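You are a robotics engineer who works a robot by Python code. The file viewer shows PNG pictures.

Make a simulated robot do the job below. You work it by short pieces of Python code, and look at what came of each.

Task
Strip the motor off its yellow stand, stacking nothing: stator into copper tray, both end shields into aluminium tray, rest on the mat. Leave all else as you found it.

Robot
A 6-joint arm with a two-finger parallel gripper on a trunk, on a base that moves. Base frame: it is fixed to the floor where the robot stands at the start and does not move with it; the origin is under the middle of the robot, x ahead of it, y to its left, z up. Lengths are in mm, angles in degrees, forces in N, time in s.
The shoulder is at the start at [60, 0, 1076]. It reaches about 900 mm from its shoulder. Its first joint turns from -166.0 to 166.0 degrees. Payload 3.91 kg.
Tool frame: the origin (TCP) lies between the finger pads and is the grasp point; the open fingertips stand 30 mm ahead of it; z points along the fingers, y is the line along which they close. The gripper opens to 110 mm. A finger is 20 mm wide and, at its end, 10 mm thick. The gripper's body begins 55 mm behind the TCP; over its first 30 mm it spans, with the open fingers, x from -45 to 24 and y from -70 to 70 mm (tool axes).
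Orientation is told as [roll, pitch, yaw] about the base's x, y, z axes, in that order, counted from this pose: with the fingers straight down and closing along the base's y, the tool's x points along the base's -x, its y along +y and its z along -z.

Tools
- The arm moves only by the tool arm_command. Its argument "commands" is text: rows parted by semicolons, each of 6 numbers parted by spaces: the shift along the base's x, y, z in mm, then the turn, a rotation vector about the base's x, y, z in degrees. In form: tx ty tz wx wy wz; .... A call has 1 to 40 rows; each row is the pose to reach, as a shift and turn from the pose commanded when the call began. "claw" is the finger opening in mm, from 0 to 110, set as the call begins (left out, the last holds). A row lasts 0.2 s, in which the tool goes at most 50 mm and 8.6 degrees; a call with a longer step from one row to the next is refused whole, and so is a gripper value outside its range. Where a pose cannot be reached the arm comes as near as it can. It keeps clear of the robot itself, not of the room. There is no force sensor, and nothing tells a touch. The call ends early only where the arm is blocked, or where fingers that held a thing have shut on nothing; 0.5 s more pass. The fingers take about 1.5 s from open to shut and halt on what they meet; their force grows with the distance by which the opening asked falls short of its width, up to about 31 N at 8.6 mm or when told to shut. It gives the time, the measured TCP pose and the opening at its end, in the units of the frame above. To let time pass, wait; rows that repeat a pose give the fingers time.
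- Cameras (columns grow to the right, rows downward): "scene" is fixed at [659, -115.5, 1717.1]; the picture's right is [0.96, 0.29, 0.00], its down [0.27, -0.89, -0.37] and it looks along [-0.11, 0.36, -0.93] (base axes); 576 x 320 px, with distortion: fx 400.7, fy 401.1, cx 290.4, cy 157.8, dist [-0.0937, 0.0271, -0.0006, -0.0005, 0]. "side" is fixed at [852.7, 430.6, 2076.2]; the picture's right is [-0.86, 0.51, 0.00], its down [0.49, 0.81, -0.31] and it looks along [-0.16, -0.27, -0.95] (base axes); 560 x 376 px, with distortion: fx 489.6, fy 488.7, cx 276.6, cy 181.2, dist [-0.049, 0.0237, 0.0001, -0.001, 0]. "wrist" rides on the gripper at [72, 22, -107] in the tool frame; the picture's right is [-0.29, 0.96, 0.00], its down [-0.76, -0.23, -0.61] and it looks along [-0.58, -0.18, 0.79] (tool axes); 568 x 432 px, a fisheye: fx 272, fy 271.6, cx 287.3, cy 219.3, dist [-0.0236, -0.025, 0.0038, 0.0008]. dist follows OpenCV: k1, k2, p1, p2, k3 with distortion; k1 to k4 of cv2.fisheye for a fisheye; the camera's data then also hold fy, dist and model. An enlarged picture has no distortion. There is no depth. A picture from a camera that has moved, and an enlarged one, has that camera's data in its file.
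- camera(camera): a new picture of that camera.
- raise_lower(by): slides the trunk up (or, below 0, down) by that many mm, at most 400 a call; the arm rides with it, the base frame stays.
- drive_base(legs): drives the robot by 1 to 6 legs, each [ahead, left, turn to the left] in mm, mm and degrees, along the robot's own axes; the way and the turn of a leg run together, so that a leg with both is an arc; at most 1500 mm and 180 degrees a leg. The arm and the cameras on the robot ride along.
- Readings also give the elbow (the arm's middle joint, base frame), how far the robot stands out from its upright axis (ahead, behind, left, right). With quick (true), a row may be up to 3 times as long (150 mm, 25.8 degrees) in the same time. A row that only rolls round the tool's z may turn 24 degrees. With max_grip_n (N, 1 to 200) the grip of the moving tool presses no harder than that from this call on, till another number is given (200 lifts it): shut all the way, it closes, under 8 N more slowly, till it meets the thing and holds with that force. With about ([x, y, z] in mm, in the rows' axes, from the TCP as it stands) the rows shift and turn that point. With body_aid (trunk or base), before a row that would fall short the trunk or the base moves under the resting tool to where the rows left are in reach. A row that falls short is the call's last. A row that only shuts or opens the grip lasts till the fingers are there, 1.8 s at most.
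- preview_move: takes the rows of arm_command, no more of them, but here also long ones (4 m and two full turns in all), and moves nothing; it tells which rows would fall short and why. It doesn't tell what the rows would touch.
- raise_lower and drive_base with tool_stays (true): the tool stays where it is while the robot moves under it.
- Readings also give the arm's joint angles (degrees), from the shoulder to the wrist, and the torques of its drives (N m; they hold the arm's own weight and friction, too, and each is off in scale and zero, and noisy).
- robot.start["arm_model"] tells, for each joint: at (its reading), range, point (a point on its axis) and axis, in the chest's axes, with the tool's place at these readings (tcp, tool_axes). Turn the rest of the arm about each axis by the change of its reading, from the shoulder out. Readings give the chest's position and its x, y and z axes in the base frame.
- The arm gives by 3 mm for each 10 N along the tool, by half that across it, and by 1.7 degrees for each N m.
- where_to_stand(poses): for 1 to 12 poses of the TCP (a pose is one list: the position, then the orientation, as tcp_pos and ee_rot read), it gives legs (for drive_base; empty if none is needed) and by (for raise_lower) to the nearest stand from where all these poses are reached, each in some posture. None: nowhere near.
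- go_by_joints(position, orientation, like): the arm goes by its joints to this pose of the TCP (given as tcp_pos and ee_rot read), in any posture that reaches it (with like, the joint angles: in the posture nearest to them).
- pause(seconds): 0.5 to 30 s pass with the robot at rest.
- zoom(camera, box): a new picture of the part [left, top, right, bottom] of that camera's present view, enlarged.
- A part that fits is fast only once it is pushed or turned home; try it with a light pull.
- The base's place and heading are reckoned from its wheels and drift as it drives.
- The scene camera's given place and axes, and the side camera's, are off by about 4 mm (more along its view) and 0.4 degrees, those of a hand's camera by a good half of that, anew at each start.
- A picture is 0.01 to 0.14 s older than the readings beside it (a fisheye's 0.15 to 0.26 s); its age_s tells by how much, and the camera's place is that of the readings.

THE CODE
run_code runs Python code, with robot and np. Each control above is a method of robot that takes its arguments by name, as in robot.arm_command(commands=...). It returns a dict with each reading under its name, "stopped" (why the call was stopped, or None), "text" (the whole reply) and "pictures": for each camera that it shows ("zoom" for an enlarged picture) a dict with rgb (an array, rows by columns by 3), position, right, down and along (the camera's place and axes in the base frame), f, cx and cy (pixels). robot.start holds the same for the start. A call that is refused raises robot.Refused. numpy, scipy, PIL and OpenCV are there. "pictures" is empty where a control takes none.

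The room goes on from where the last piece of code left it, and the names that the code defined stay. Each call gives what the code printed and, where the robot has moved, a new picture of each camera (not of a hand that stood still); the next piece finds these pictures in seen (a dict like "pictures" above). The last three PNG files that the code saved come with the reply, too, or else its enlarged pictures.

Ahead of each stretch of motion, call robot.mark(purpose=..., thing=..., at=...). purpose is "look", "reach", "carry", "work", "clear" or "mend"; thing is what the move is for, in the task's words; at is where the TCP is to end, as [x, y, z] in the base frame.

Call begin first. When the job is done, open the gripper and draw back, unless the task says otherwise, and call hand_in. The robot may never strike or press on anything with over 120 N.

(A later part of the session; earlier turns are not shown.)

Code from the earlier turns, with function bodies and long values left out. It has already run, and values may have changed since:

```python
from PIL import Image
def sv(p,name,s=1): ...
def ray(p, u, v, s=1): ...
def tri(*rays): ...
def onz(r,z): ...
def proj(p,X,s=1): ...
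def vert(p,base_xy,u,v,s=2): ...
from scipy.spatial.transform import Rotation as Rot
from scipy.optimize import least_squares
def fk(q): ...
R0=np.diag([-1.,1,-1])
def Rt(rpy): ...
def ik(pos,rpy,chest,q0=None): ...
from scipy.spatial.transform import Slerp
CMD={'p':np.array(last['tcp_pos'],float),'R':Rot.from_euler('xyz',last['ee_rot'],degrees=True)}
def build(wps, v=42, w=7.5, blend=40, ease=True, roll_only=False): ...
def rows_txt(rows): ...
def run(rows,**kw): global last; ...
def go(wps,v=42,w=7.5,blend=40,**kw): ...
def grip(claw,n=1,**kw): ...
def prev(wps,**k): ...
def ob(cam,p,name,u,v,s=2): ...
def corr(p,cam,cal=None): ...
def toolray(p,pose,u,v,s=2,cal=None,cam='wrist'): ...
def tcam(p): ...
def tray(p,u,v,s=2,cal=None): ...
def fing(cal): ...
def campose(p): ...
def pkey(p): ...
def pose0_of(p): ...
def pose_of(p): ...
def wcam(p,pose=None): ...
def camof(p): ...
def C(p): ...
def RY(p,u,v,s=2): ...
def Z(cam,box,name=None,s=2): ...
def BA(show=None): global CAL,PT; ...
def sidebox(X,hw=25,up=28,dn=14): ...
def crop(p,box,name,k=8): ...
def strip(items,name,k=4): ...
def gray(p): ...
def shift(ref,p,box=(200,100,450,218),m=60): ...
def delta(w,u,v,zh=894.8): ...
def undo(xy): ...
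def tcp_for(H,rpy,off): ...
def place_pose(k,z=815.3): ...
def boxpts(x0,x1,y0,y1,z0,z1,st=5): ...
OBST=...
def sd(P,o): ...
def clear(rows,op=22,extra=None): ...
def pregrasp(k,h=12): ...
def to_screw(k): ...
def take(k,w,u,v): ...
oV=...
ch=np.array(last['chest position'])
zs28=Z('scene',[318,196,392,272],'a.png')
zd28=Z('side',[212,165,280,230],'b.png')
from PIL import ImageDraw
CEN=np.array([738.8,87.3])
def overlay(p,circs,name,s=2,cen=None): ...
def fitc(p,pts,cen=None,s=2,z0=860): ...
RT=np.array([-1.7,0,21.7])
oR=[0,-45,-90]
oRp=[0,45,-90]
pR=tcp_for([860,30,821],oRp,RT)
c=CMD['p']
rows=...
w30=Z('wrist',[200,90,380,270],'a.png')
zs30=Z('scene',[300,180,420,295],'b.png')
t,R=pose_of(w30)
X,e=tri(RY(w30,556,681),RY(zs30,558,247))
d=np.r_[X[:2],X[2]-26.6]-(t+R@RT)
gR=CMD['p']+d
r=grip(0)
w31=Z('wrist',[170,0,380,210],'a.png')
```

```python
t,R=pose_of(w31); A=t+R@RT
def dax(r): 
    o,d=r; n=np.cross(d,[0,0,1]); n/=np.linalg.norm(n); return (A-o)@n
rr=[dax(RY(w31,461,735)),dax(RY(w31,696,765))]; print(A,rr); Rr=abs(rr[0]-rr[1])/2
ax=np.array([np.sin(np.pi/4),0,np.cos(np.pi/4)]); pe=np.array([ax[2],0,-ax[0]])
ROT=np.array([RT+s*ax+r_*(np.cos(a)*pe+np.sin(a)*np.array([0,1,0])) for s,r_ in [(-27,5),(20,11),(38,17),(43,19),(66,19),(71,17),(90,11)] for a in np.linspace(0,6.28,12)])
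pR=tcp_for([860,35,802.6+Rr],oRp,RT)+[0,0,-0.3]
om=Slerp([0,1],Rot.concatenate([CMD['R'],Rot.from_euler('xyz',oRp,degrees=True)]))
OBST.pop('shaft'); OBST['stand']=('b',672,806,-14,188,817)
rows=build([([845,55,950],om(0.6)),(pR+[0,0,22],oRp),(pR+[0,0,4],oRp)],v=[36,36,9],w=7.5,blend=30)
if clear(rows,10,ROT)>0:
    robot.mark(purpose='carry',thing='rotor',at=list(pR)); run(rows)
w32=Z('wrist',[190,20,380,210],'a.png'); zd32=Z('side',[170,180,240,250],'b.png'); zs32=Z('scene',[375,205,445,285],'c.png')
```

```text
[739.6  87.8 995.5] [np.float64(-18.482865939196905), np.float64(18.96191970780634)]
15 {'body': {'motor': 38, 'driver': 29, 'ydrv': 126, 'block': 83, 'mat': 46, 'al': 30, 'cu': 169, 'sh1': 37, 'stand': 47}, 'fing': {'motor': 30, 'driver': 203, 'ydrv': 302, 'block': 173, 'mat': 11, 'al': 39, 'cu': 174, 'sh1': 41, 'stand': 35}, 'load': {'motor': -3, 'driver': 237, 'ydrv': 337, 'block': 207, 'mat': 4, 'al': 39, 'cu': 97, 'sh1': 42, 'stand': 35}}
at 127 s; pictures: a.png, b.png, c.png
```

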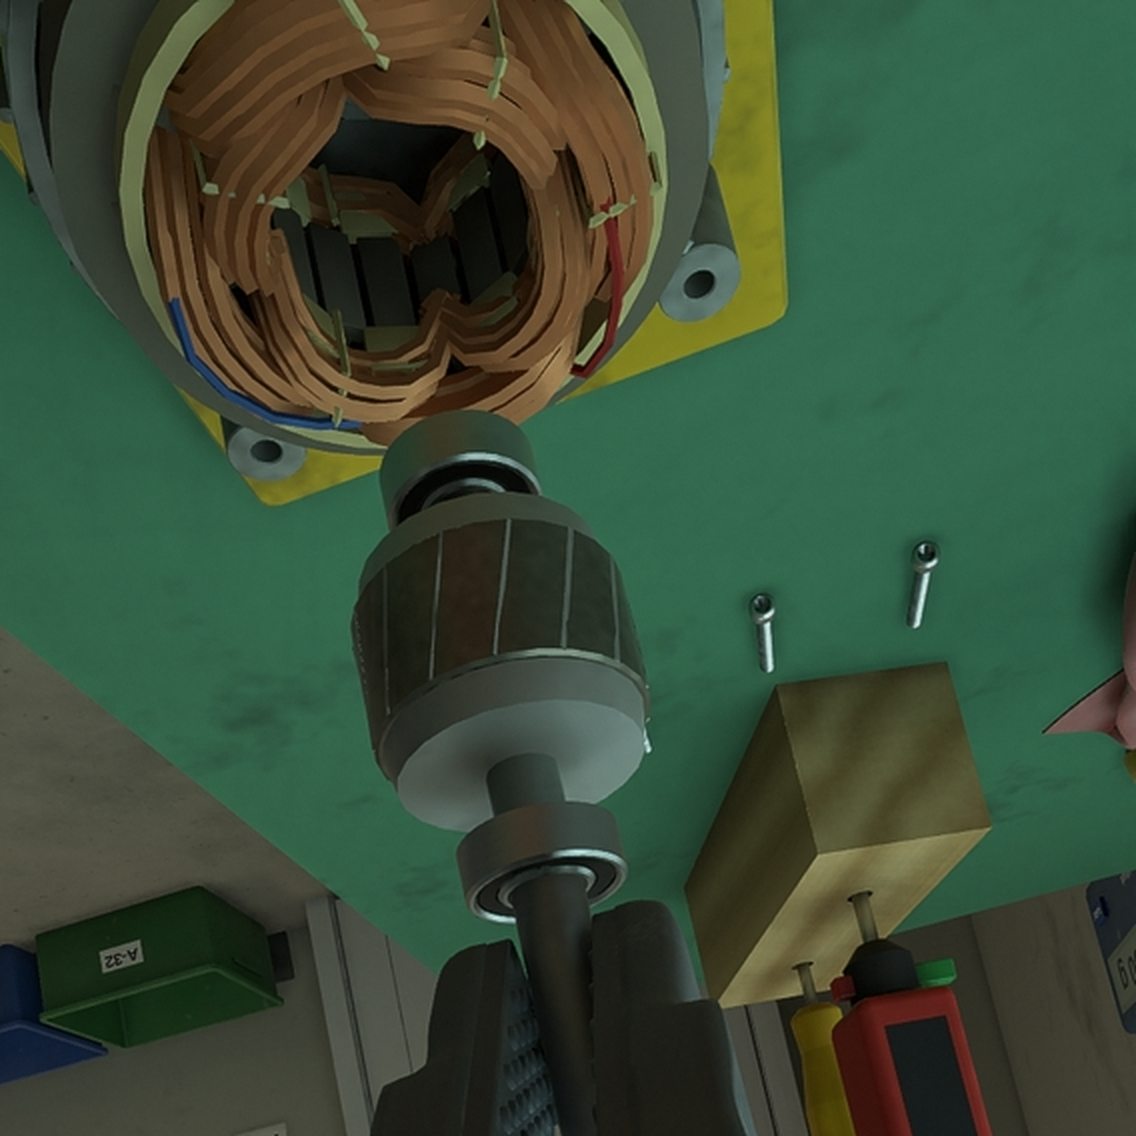

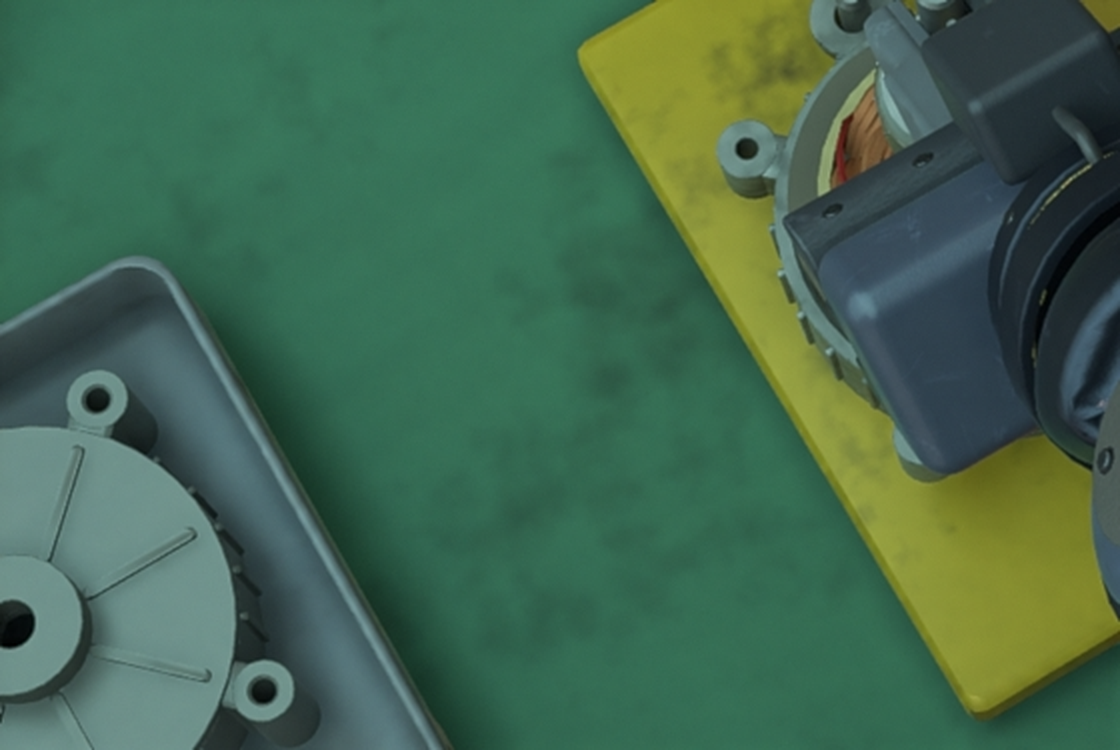

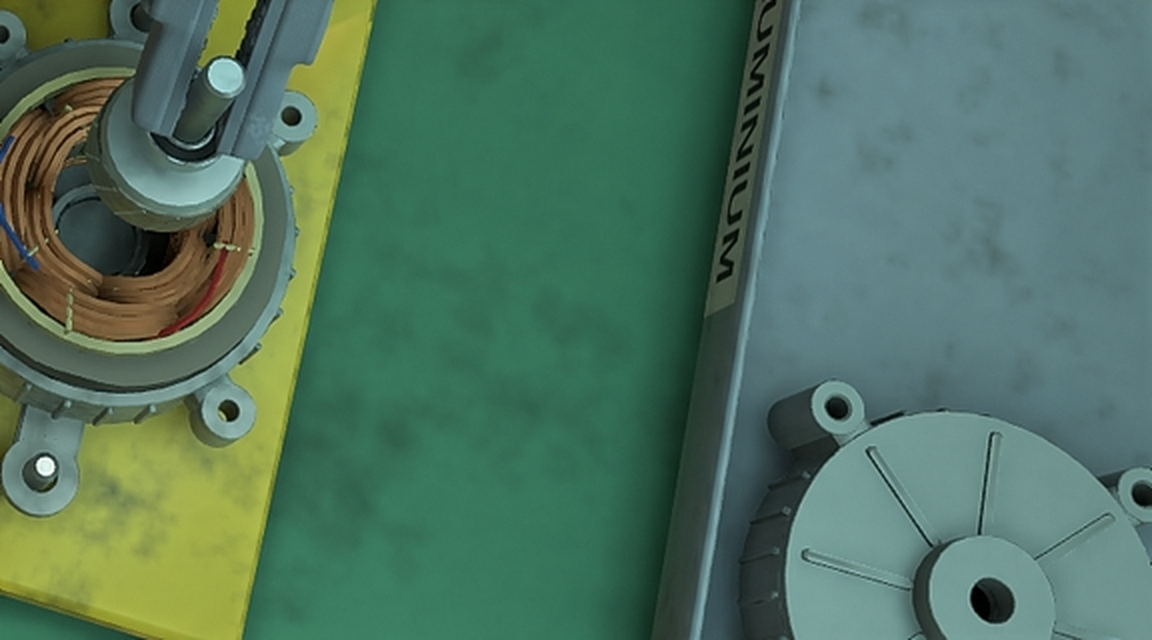

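```python
rows=build([([852,60,985],om(0.5)),(pR+[0,0,22],oRp),(pR+[0,0,4],oRp)],v=[36,36,9],w=7.5,blend=30)
if clear(rows,10,ROT)>0:
    robot.mark(purpose='carry',thing='rotor',at=list(pR)); run(rows)
w32=Z('wrist',[190,20,380,210],'a.png'); zd32=Z('side',[170,180,240,250],'b.png'); zs32=Z('scene',[375,205,445,285],'c.png')
```

```text
15 {'body': {'motor': 38, 'driver': 29, 'ydrv': 126, 'block': 83, 'mat': 46, 'al': 30, 'cu': 171, 'sh1': 37, 'stand': 47}, 'fing': {'motor': 36, 'driver': 203, 'ydrv': 302, 'block': 173, 'mat': 11, 'al': 39, 'cu': 176, 'sh1': 41, 'stand': 35}, 'load': {'motor': 11, 'driver': 237, 'ydrv': 337, 'block': 207, 'mat': 4, 'al': 39, 'cu': 100, 'sh1': 42, 'stand': 35}}
t 130.7 cmd [860.   20.9 841.6] [  0.  45. -90.] got [859.2, 19.8, 841.9] [0.1, 45.1, -89.9] grip 9.5 stopped None 
  q [18.5, 70.5, 0.0, 59.1, 44.2, 74.1, 49.2] tau [-1.12, -22.29, -0.76, -5.97, 1.04, 0.62, 0.23] chest [258.0, 57.9, 1076.5]
at 131 s; pictures: scene, wrist, side, a.png, b.png, c.png
```

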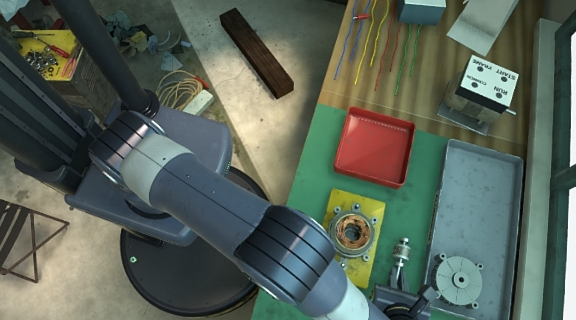

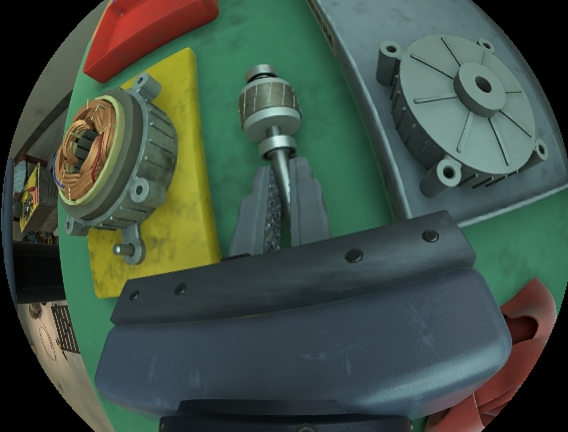

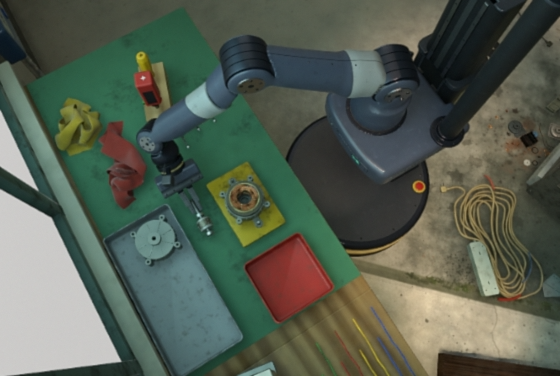

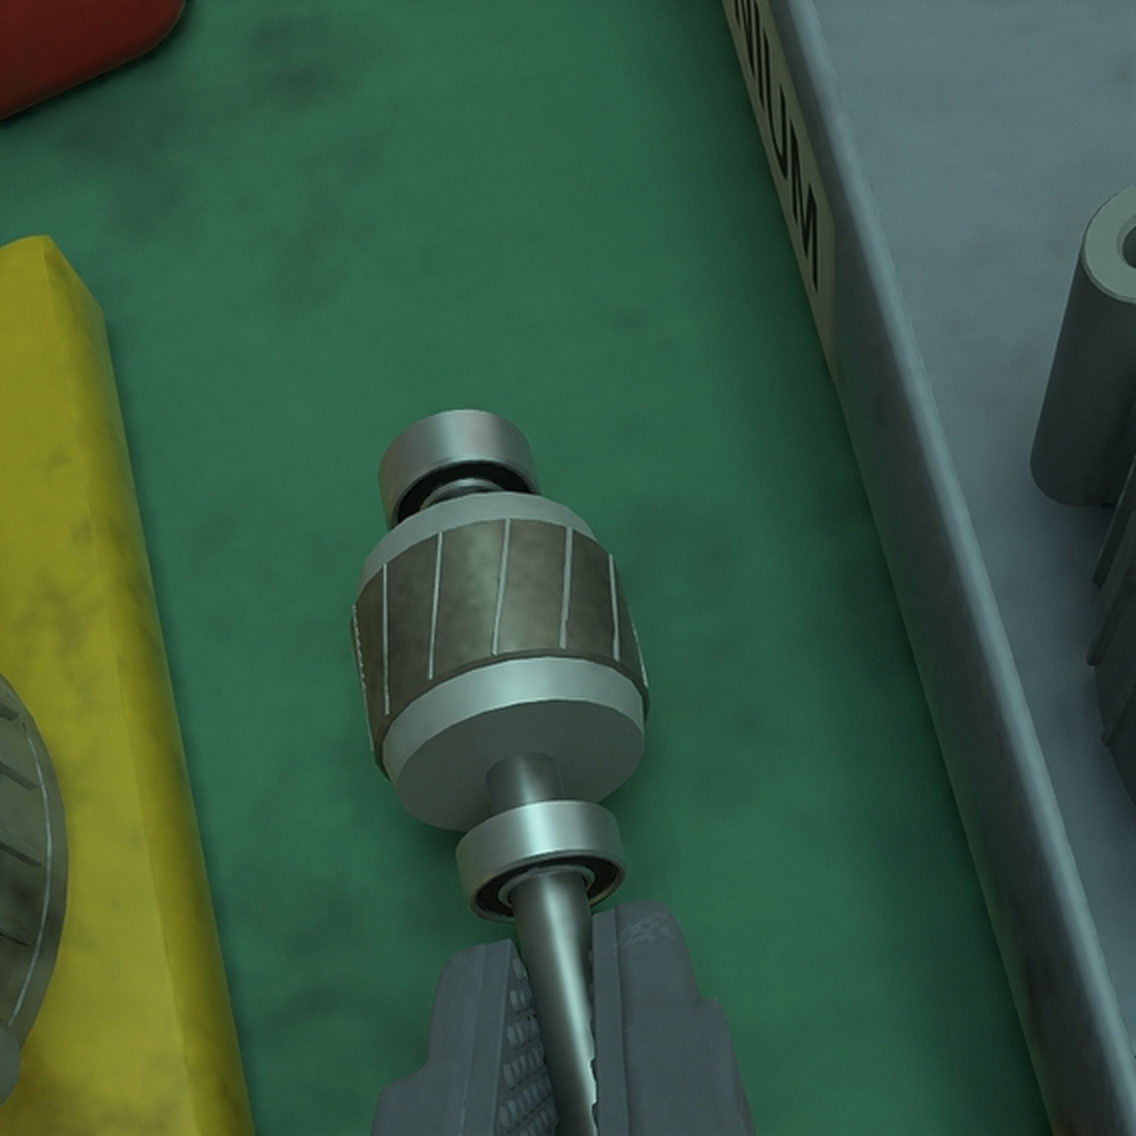

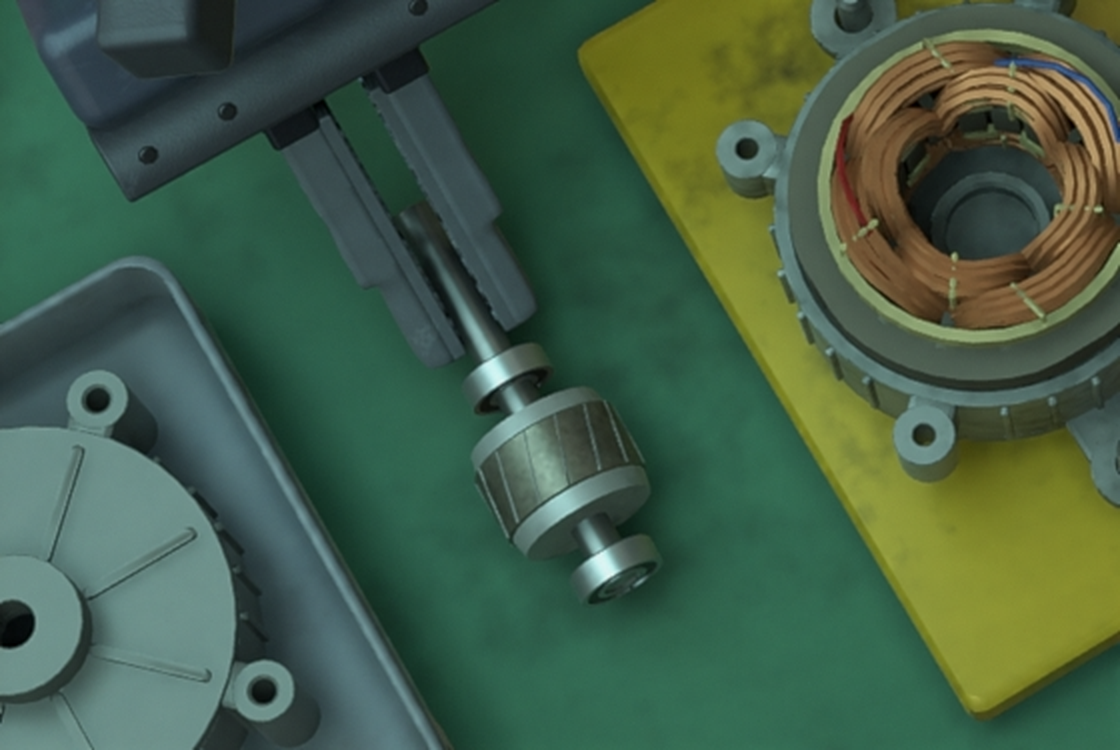

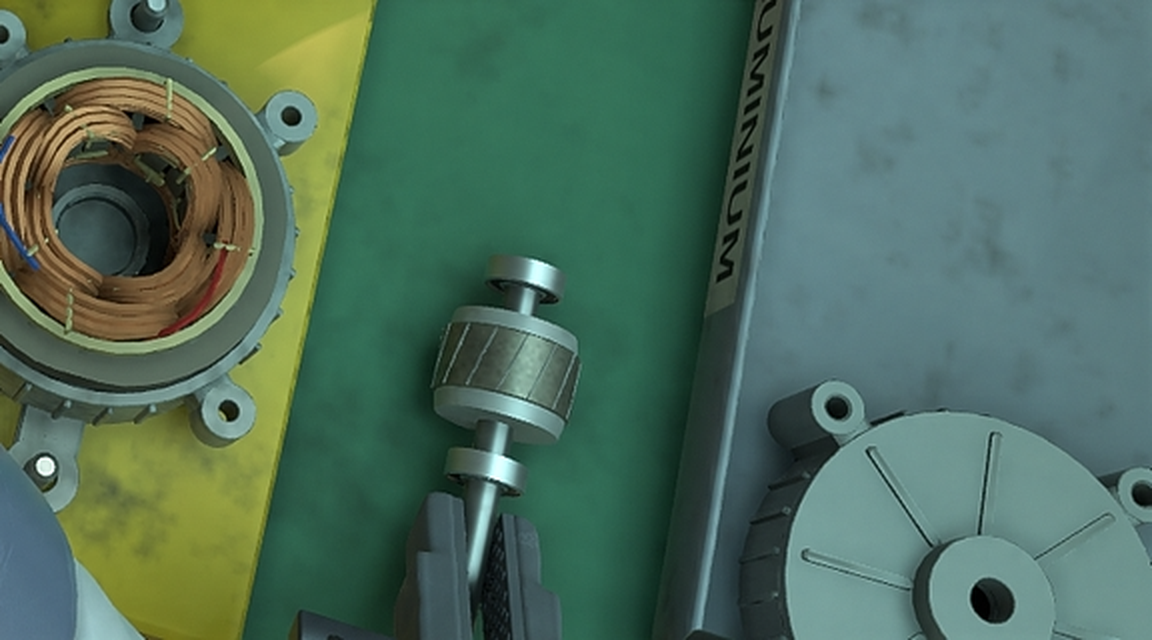

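```python
robot.mark(purpose='carry',thing='rotor',at=list(pR+[0,0,-0.6]))
go([(pR+[0,0,-0.6],None)],v=3)
robot.mark(purpose='clear',thing='rotor',at=list(CMD['p']))
grip(22)
w33=Z('wrist',[190,20,380,210],'a.png',1.5); w33m=Z('wrist',[75,85,195,235],'b.png'); zs33=Z('scene',[318,196,420,272],'c.png')
```

```text
t 131.4 cmd [860.   20.9 837. ] [  0.  45. -90.] got [859.3, 20.0, 838.0] [0.1, 45.2, -89.8] grip 9.5 stopped None 
  q [18.5, 71.0, 0.0, 59.0, 44.4, 73.9, 48.9] tau [-0.14, -20.96, -0.68, -5.93, 0.7, 0.55, 0.2] chest [257.9, 57.9, 1076.5]
t 131.9 cmd [860.   20.9 837. ] [  0.  45. -90.] got [859.1, 20.9, 838.3] [0.0, 45.4, -89.8] grip 22.3 stopped None 
  q [18.5, 71.2, 0.0, 58.6, 44.4, 74.1, 49.0] tau [-0.62, -21.31, -0.73, -5.27, 0.73, 0.27, 0.18] chest [257.9, 57.9, 1076.5]
at 132 s; pictures: scene, wrist, side, a.png, b.png, c.png
```

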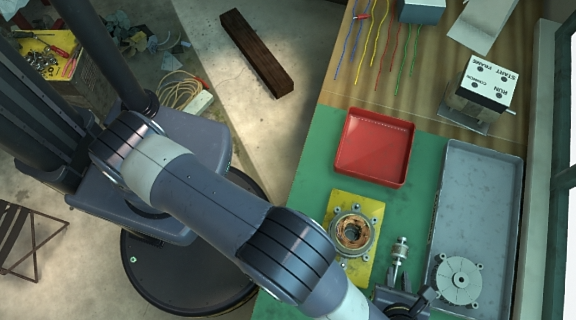

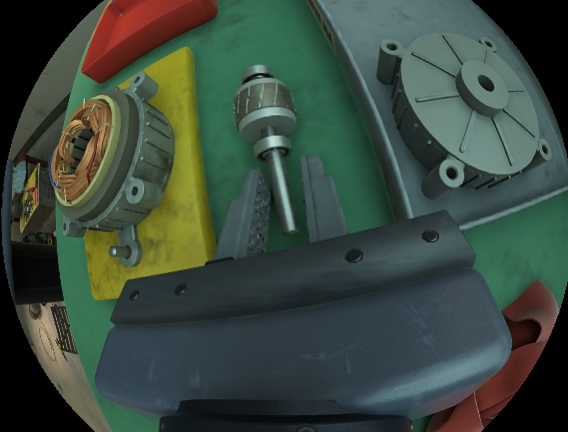

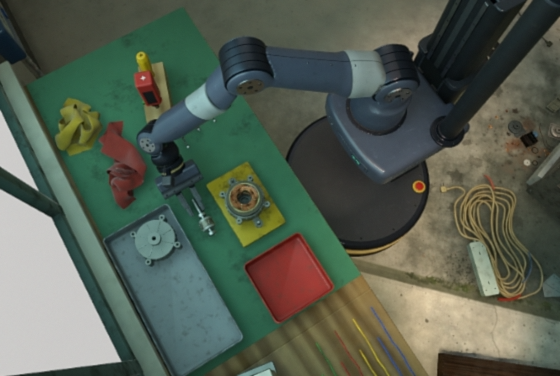

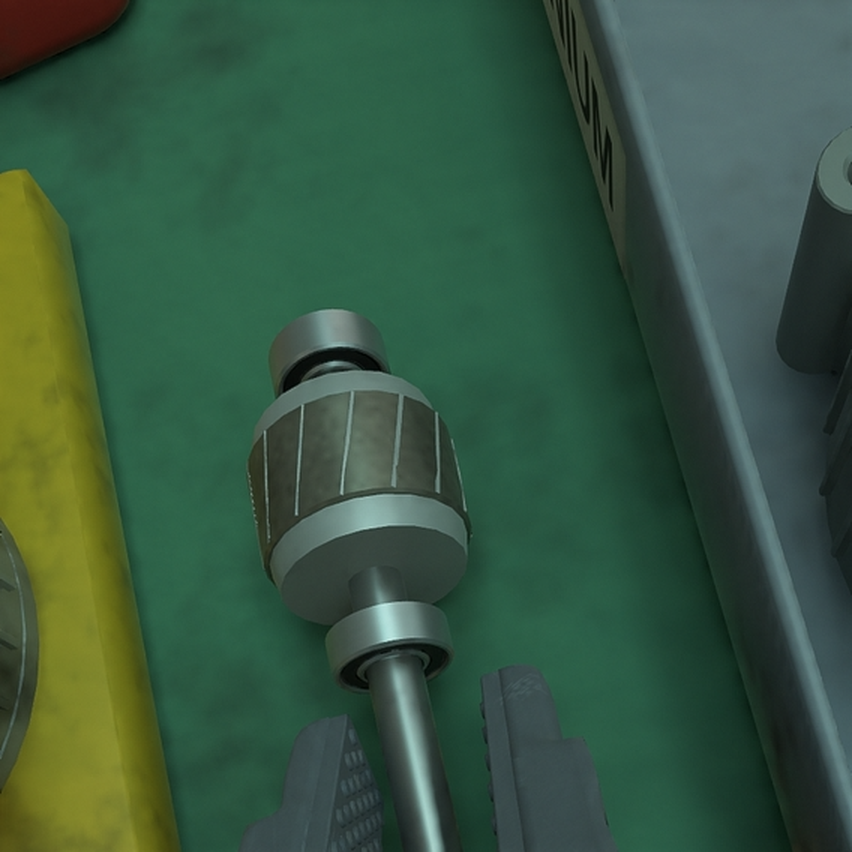

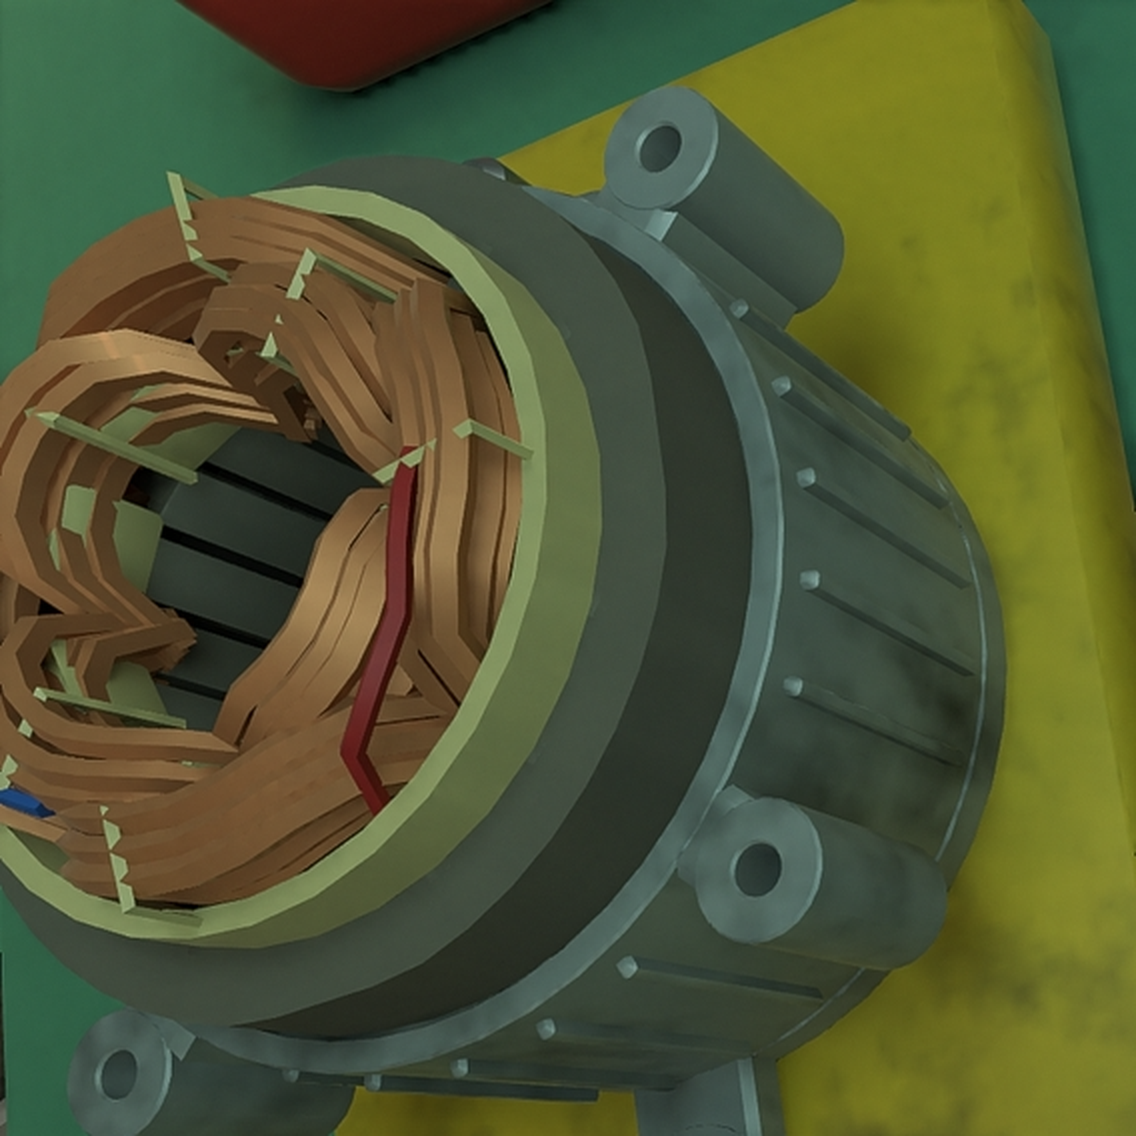

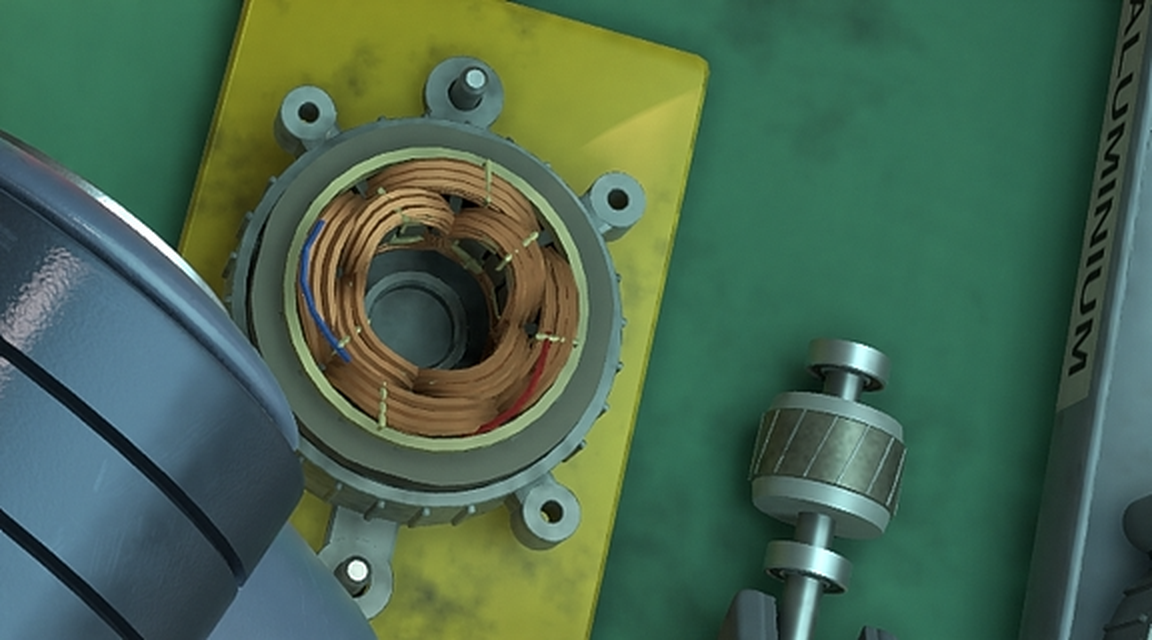

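```python
print('lugs',tri(RY(w33m,659,147),RY(zs33,619,199),RY(zd28,478,641)),tri(RY(w33m,758,868),RY(zs33,551,512),RY(zd28,288,333)))
print('core',fitc(w33m,[(666,535),(620,280),(400,156),(560,850),(230,1026),(30,935)]))
print('rim',fitc(w33m,[(780,520),(730,320),(750,720),(560,985),(360,1068)]))
print('bottom',fitc(w33m,[(1004,660),(990,570),(985,810),(820,1015)]))
OBST['rotor']=('b',835,882,5,130,841)
c=CMD['p']; p=np.array([739.6,87.7,915])
rows=build([(c+[0,0,55],None),(p+[25,-10,30],[0,6,-90]),(p+[0,0,14],oV),(p,oV)],v=[32,40,25,14],w=8.2,blend=22)
clear(rows[2:],108)
robot.mark(purpose='reach',thing='stator',at=[739.6,87.7,887]); run(rows,claw=108)
w34=Z('wrist',[160,40,420,270],'a.png'); zs34=Z('scene',[300,180,440,295],'b.png')
```

```text
lugs (array([780.2, 130.2, 857.8]), [0.48972056299450967, 0.2979031311109204, 0.251078299529204]) (array([782.1,  46.5, 857.2]), [0.9131473958471117, 0.6111509670240054, 0.33855618556452355])
core (array([ 46.9, 865.9]), array([-0.7,  0.7,  1.1,  0.7, -1.2, -0.6]))
rim (array([ 50.1, 856.6]), array([ 0.2,  1.3,  0.1, -0.7, -0.9]))
bottom (array([ 48.7, 819.3]), array([ 0.6,  1.2,  0.4, -2.2]))
8 {'body': {'motor': 69, 'driver': 71, 'ydrv': 169, 'block': 145, 'mat': 113, 'al': 77, 'cu': 170, 'sh1': 80, 'stand': 101, 'rotor': 86}, 'fing': {'motor': -7, 'driver': 216, 'ydrv': 311, 'block': 197, 'mat': 68, 'al': 28, 'cu': 138, 'sh1': 17, 'stand': 53, 'rotor': 34}}
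t 135.0 cmd [739.6  87.7 915. ] [  0.   0. -90.] got [739.6, 87.0, 916.7] [0.2, 0.1, -89.8] grip 108.2 stopped None 
  q [-4.0, 38.7, 0.0, 95.9, 0.1, 45.3, 93.4] tau [-0.48, -13.92, -0.62, -5.28, 0.12, -0.24, 0.21] chest [257.0, 59.9, 1076.4]
at 135 s; pictures: scene, wrist, side, a.png, b.png
```

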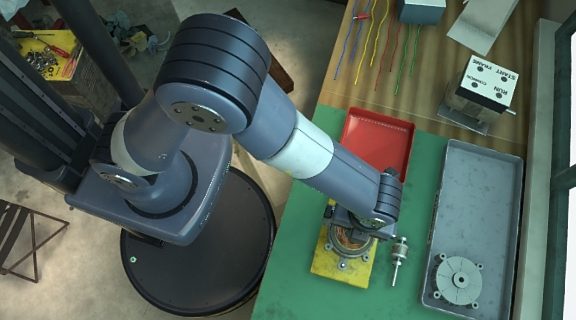

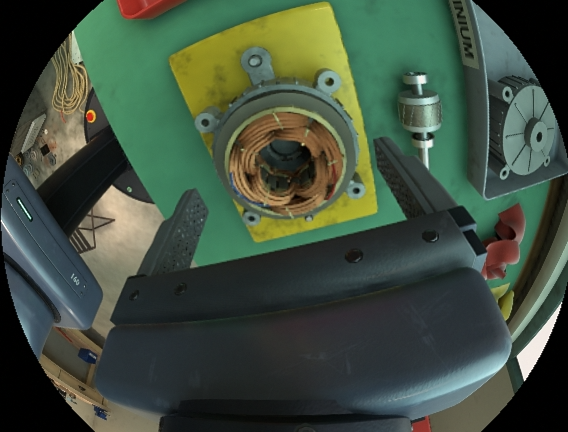

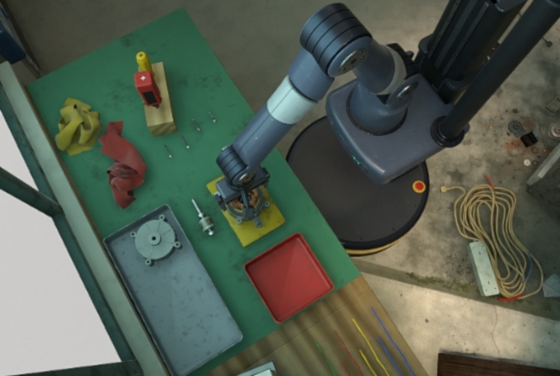

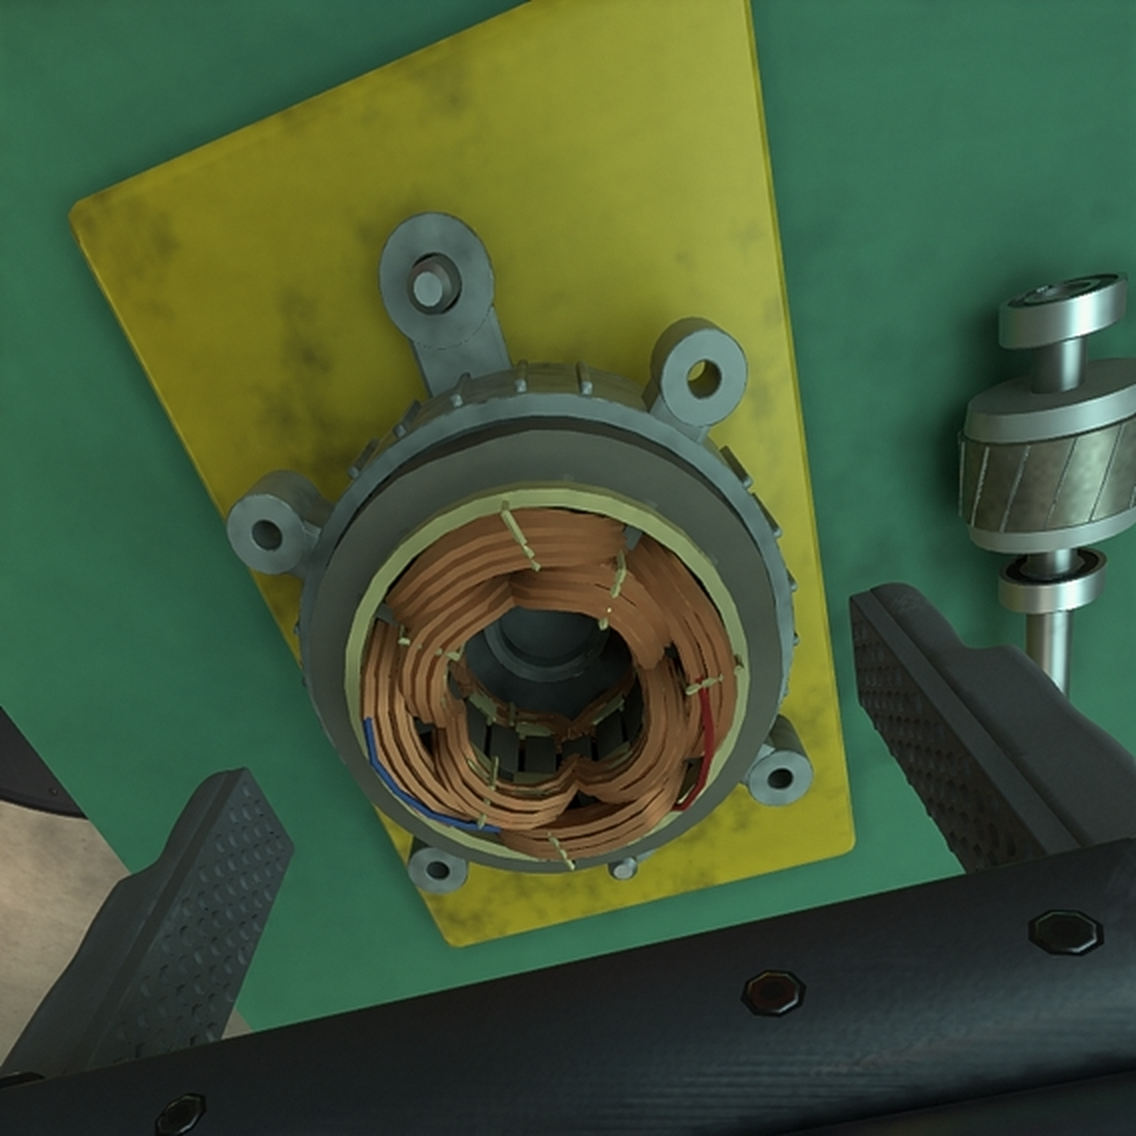

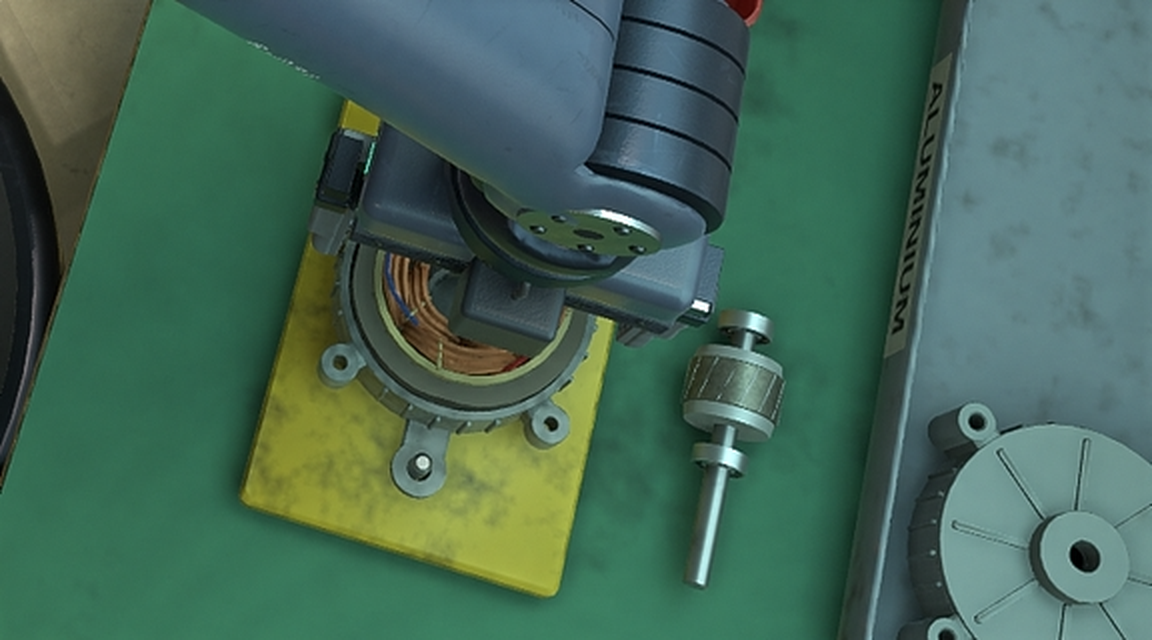

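```python
for k,a,b,c_ in [('lA',(267,535),(309,112),(802,447)),('lB',(704,377),(619,199),(478,641)),('lC',(781,778),(551,512),(288,333))]:
    ob('wrist',w34,k,*a); ob('scene',zs33,k,*b); ob('side',zd28,k,*c_)
ob('wrist',w34,'lD',438,871); ob('side',zd28,'lD',607,146); ob('scene',zs28,'lD',349,420)
ob('wrist',w34,'pin+',427,289); ob('wrist',w34,'pin-',623,871)
ob('wrist',w33m,'lB',659,147); ob('wrist',w33m,'lC',758,868); ob('wrist',w33m,'lD',118,1074)
ob('wrist',w31,'lA',119,191); ob('wrist',w31,'lC',738,451); ob('wrist',w31,'lD',392,586)
BA(['lA','lB','lC','lD','pin+','pin-','shaft'])
print(proj(C(zs34),PT['pin-'],2),proj(C(zs34),PT['lC'],2))
t,R=pose_of(w34); print(t,CMD['p'],Rot.from_matrix(R@R0).as_euler('xyz',degrees=True))
def fitc2(obs,x0):
    f=lambda x:[np.linalg.norm(onz(RY(p,*q),x[2])[:2]-x[:2])-x[3] for p,pts in obs for q in pts]
    r=least_squares(f,x0); return r.x,np.round(r.fun,1)
ST,e=fitc2([(w33m,[(666,535),(620,280),(400,156),(560,850),(230,1026),(30,935)]),(w34,[(548,429),(314,660),(781,660),(530,873),(370,510),(720,505)]),(zd28,[(333,385),(753,385),(540,176),(545,586)])],[739,87,866,47]); print(ST,e)
print(fitc2([(w33m,[(780,520),(730,320),(750,720),(560,985),(360,1068)]),(w34,[(548,393),(301,630),(793,630),(370,465),(745,495)])],[739,87,856,50]))
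```

```text
cal [[0.57, 1.24, -3.18, -0.05, 0.3, 0.13], [1.89, 2.09, 6.34, 0.02, 0.03, -0.68], [1.19, 2.97, 4.59, 0.21, 0.09, -0.31]]
dp [[0.09, -0.39, -0.52, 0.05, 0.01, 0.02], [0.14, 0.07, 0.1, -0.04, -0.02, 0.03], [0.41, 0.13, 0.01, 0.0, -0.05, 0.02], [-0.44, -0.93, -0.11, -0.04, -0.01, -0.03], [0.35, 0.31, 0.34, 0.03, -0.03, -0.03], [-0.3, 0.21, -0.08, 0.01, 0.03, 0.02], [0.14, 0.36, 0.27, 0.02, -0.01, -0.02], [0.09, -0.31, -0.04, -0.01, 0.0, 0.01], [0.02, 0.33, -0.14, 0.01, -0.01, -0.0], [-0.59, 0.13, 0.44, -0.0, 0.02, -0.01], [-0.23, -0.67, 0.18, 0.01, 0.02, 0.04], [0.18, 0.3, -0.44, 0.04, -0.02, -0.01]]
bad []
lA [696.3 128.  857.8]
lB [780.1 130.1 858.2]
lC [782.1  46.4 857.8]
lD [698.5  44.4 857.8]
pin+ [737.5 155.1 842.6]
pin- [739.8  19.2 842.4]
shaft [739.   87.3 936. ]
(np.float64(421.6375163594471), np.float64(463.5133557249259)) (np.float64(550.9265703670993), np.float64(423.3627437578914))
[738.7  87.4 916.4] [739.6  87.7 915. ] [  0.1   0.1 -89.8]
[739.1  86.9 866.6  46.7] [-0.8  0.3  0.7  1.  -0.4  0.3  0.  -1.  -0.6 -0.1 -0.8 -0.6 -0.4  0.5
  0.6  1.1]
(array([739.2,  87.3, 857.4,  50.2]), array([-0.2,  0.4,  0.1, -0.1,  0. ,  0.1, -0. ,  0.2, -0. , -0.5]))
at 135 s; pictures: none, as the robot has not moved
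```

```python
gS=CMD['p']+[0.5,-0.2,-27.0]
robot.mark(purpose='reach',thing='stator',at=list(gS))
go([(gS,None)],v=10)
r=grip(0); w35=Z('wrist',[160,40,420,270])
if 88<r['grip_width']<95:
    robot.mark(purpose='carry',thing='stator',at=list(gS+[0,0,48]))
    go([(gS+[0,0,14],None),(gS+[0,0,48],None)],v=[5,12],blend=3)
w36=Z('wrist',[160,40,420,270],'a.png'); zs36=Z('scene',[310,190,410,290],'b.png'); zd36=Z('side',[205,155,290,245],'c.png')
```

```text
t 136.1 cmd [740.1  87.5 888. ] [  0.   0. -90.] got [739.1, 85.9, 889.3] [0.2, 0.1, -89.8] grip 108.2 stopped None 
  q [-4.0, 42.2, 0.0, 96.2, 0.1, 41.5, 93.4] tau [-1.05, -15.12, -0.83, -5.39, 0.06, -0.24, 0.29] chest [257.1, 59.9, 1076.4]
t 137.3 cmd [740.1  87.5 888. ] [  0.   0. -90.] got [738.8, 86.2, 889.7] [0.2, 0.0, -89.8] grip 91.7 stopped None 
  q [-4.0, 42.2, 0.0, 96.2, 0.1, 41.5, 93.6] tau [-0.78, -14.0, -0.75, -4.42, 0.02, -0.01, 0.34] chest [257.0, 59.9, 1076.4]
t 139.2 cmd [740.1  87.5 936. ] [  0.   0. -90.] got [739.3, 87.8, 936.1] [0.1, 0.0, -89.8] grip 91.7 stopped None 
  q [-4.0, 36.3, 0.0, 95.1, 0.0, 48.5, 93.6] tau [0.01, -16.71, -0.78, -7.83, 0.06, -0.13, 0.19] chest [257.4, 60.0, 1076.3]
at 139 s; pictures: scene, wrist, side, a.png, b.png, c.png
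```

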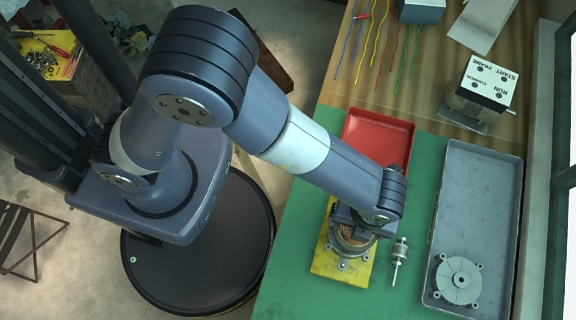

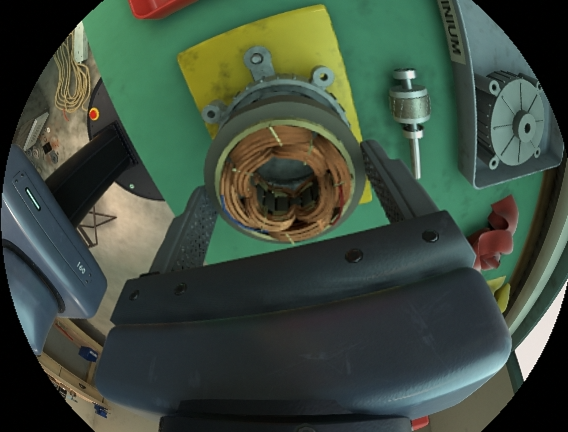

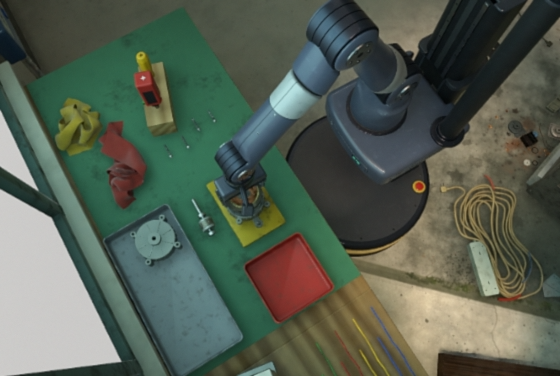

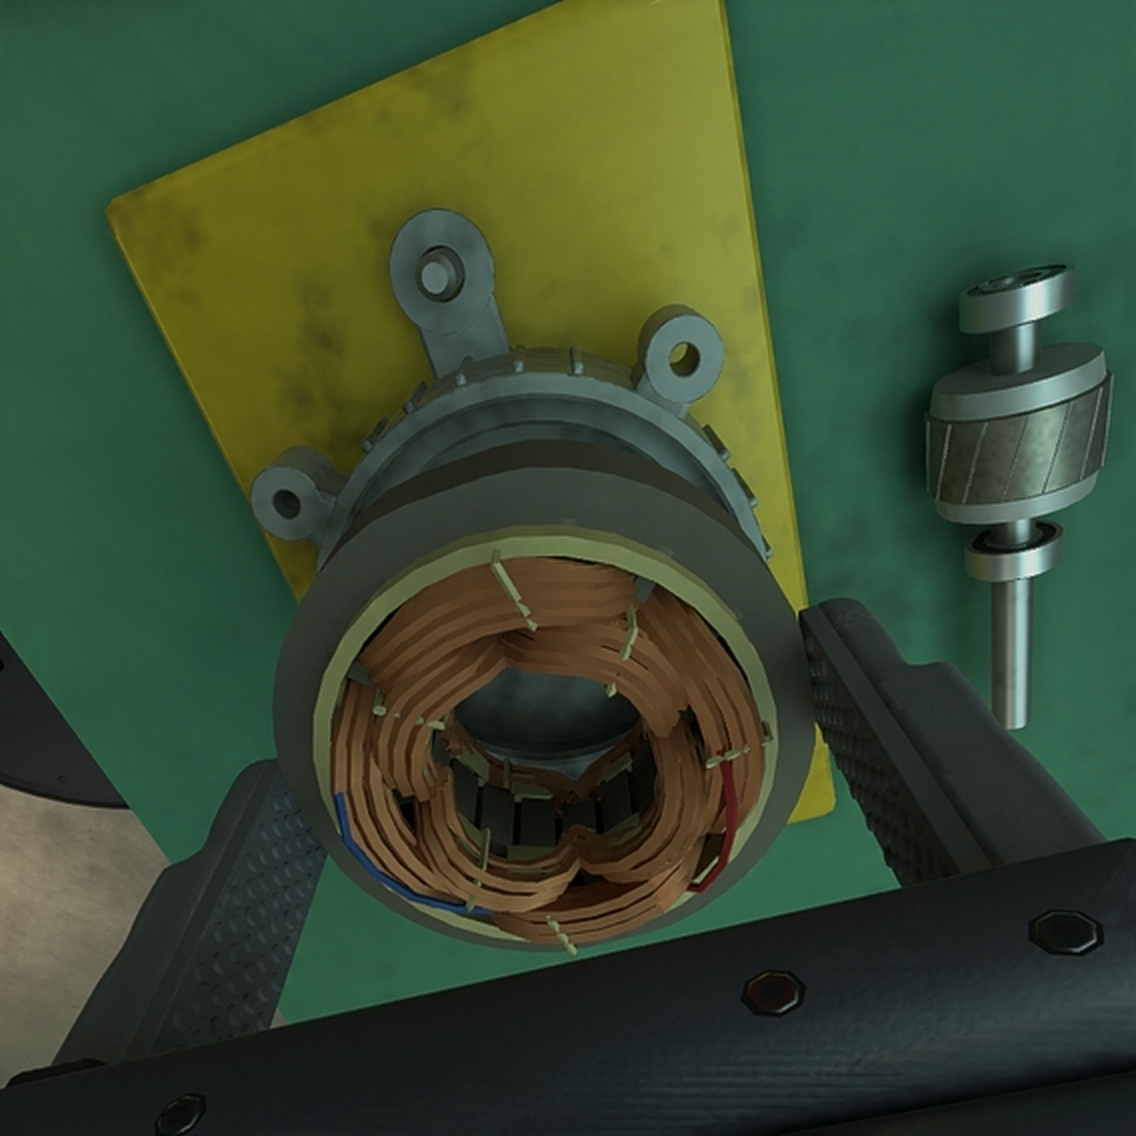

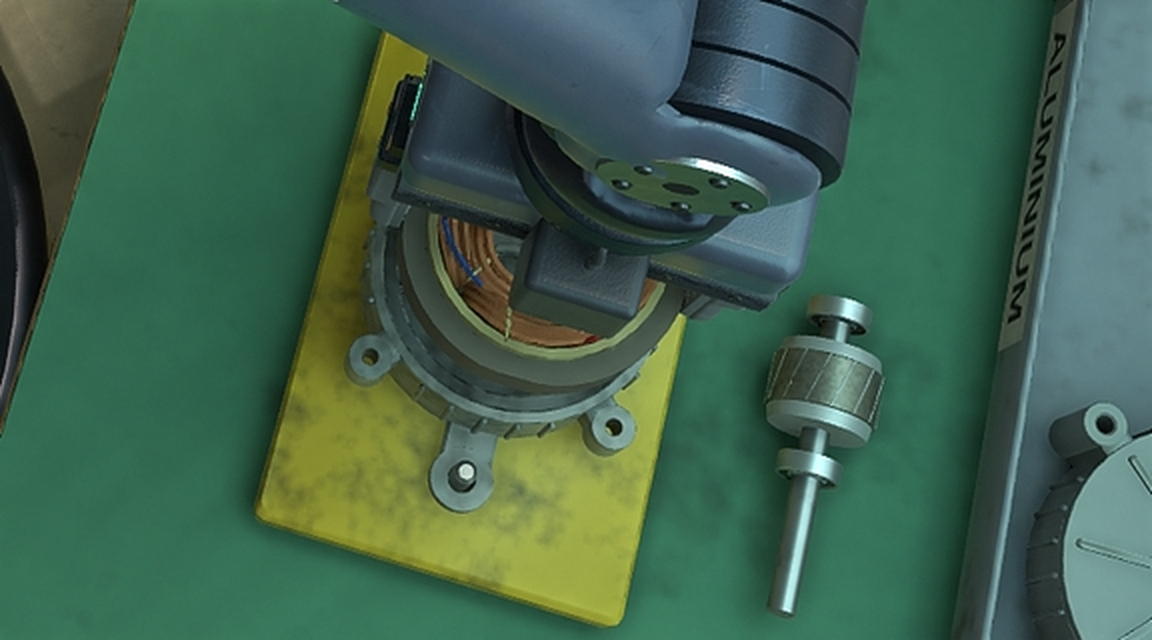

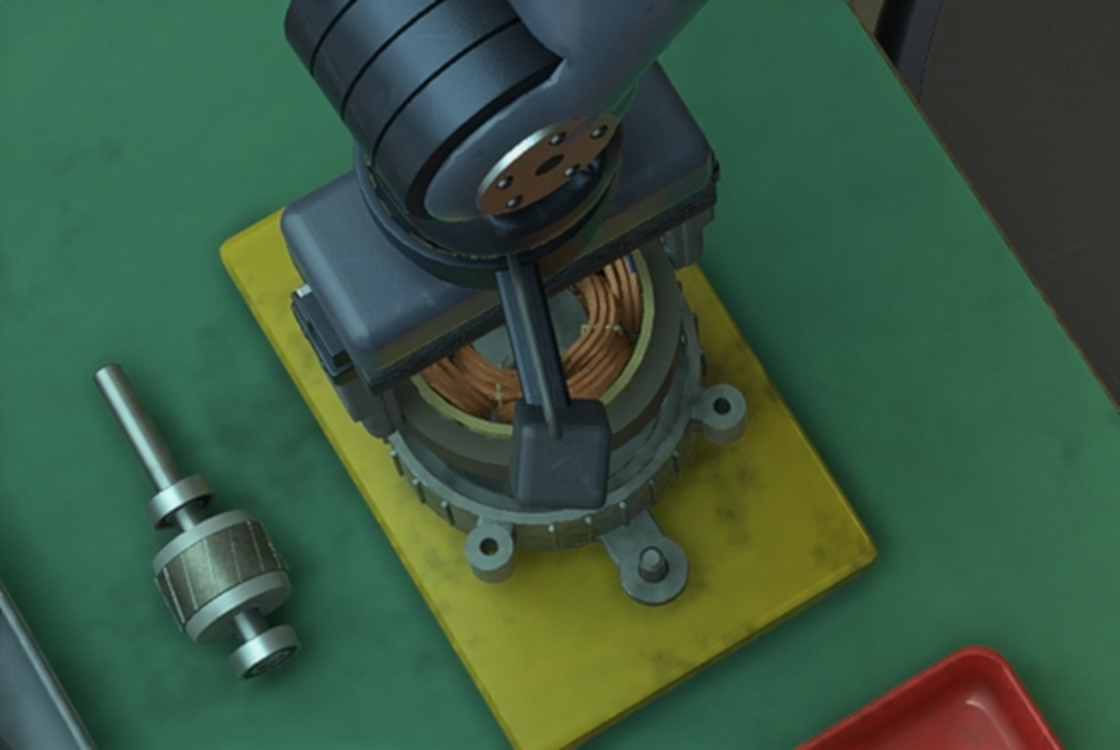

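```python
print('slip',shift(w35,w36,(190,270,370,330),20))
t,R=pose_of(w36); c_=C(w36); dirc=(c_['position']-t)[:2]; dirc/=np.linalg.norm(dirc)
print([vert(C(zd36),t[:2]+46.7*np.array([np.cos(a),np.sin(a)]),*q)[2]-t[2] for a,q in [(np.radians(35),(478,455)),(np.radians(35),(484,474))]])
pS=np.array([743,314.5,856.5])
robot.mark(purpose='carry',thing='stator',at=list(pS))
go([([741.5,200,934],None),([743,314.5,915],None),(pS+[0,0,12],None),(pS,None)],v=[30,30,18,5],blend=18)
w37=Z('wrist',[160,40,420,270],'a.png',1.5); print(shift(w36,w37,(190,270,370,330),20))
zs37=Z('scene',[318,196,392,276],'b.png'); zd37=Z('side',[212,165,280,232],'c.png')
```

```text
slip (np.int64(0), -0.1, 0.99)
[np.float64(-32.726761742466124), np.float64(-54.97914295956343)]
t 142.3 cmd [743.  314.5 856.5] [  0.   0. -90.] got [743.3, 313.6, 858.0] [0.1, 0.0, -89.8] grip 91.7 stopped None 
  q [-31.1, 53.2, 0.0, 80.4, 0.0, 46.4, 120.7] tau [-1.3, -18.08, -0.67, -6.87, -0.03, -0.45, 0.33] chest [257.8, 58.5, 1075.2]
(np.int64(0), 0.1, 0.94)
at 142 s; pictures: scene, wrist, side, a.png, b.png, c.png
```

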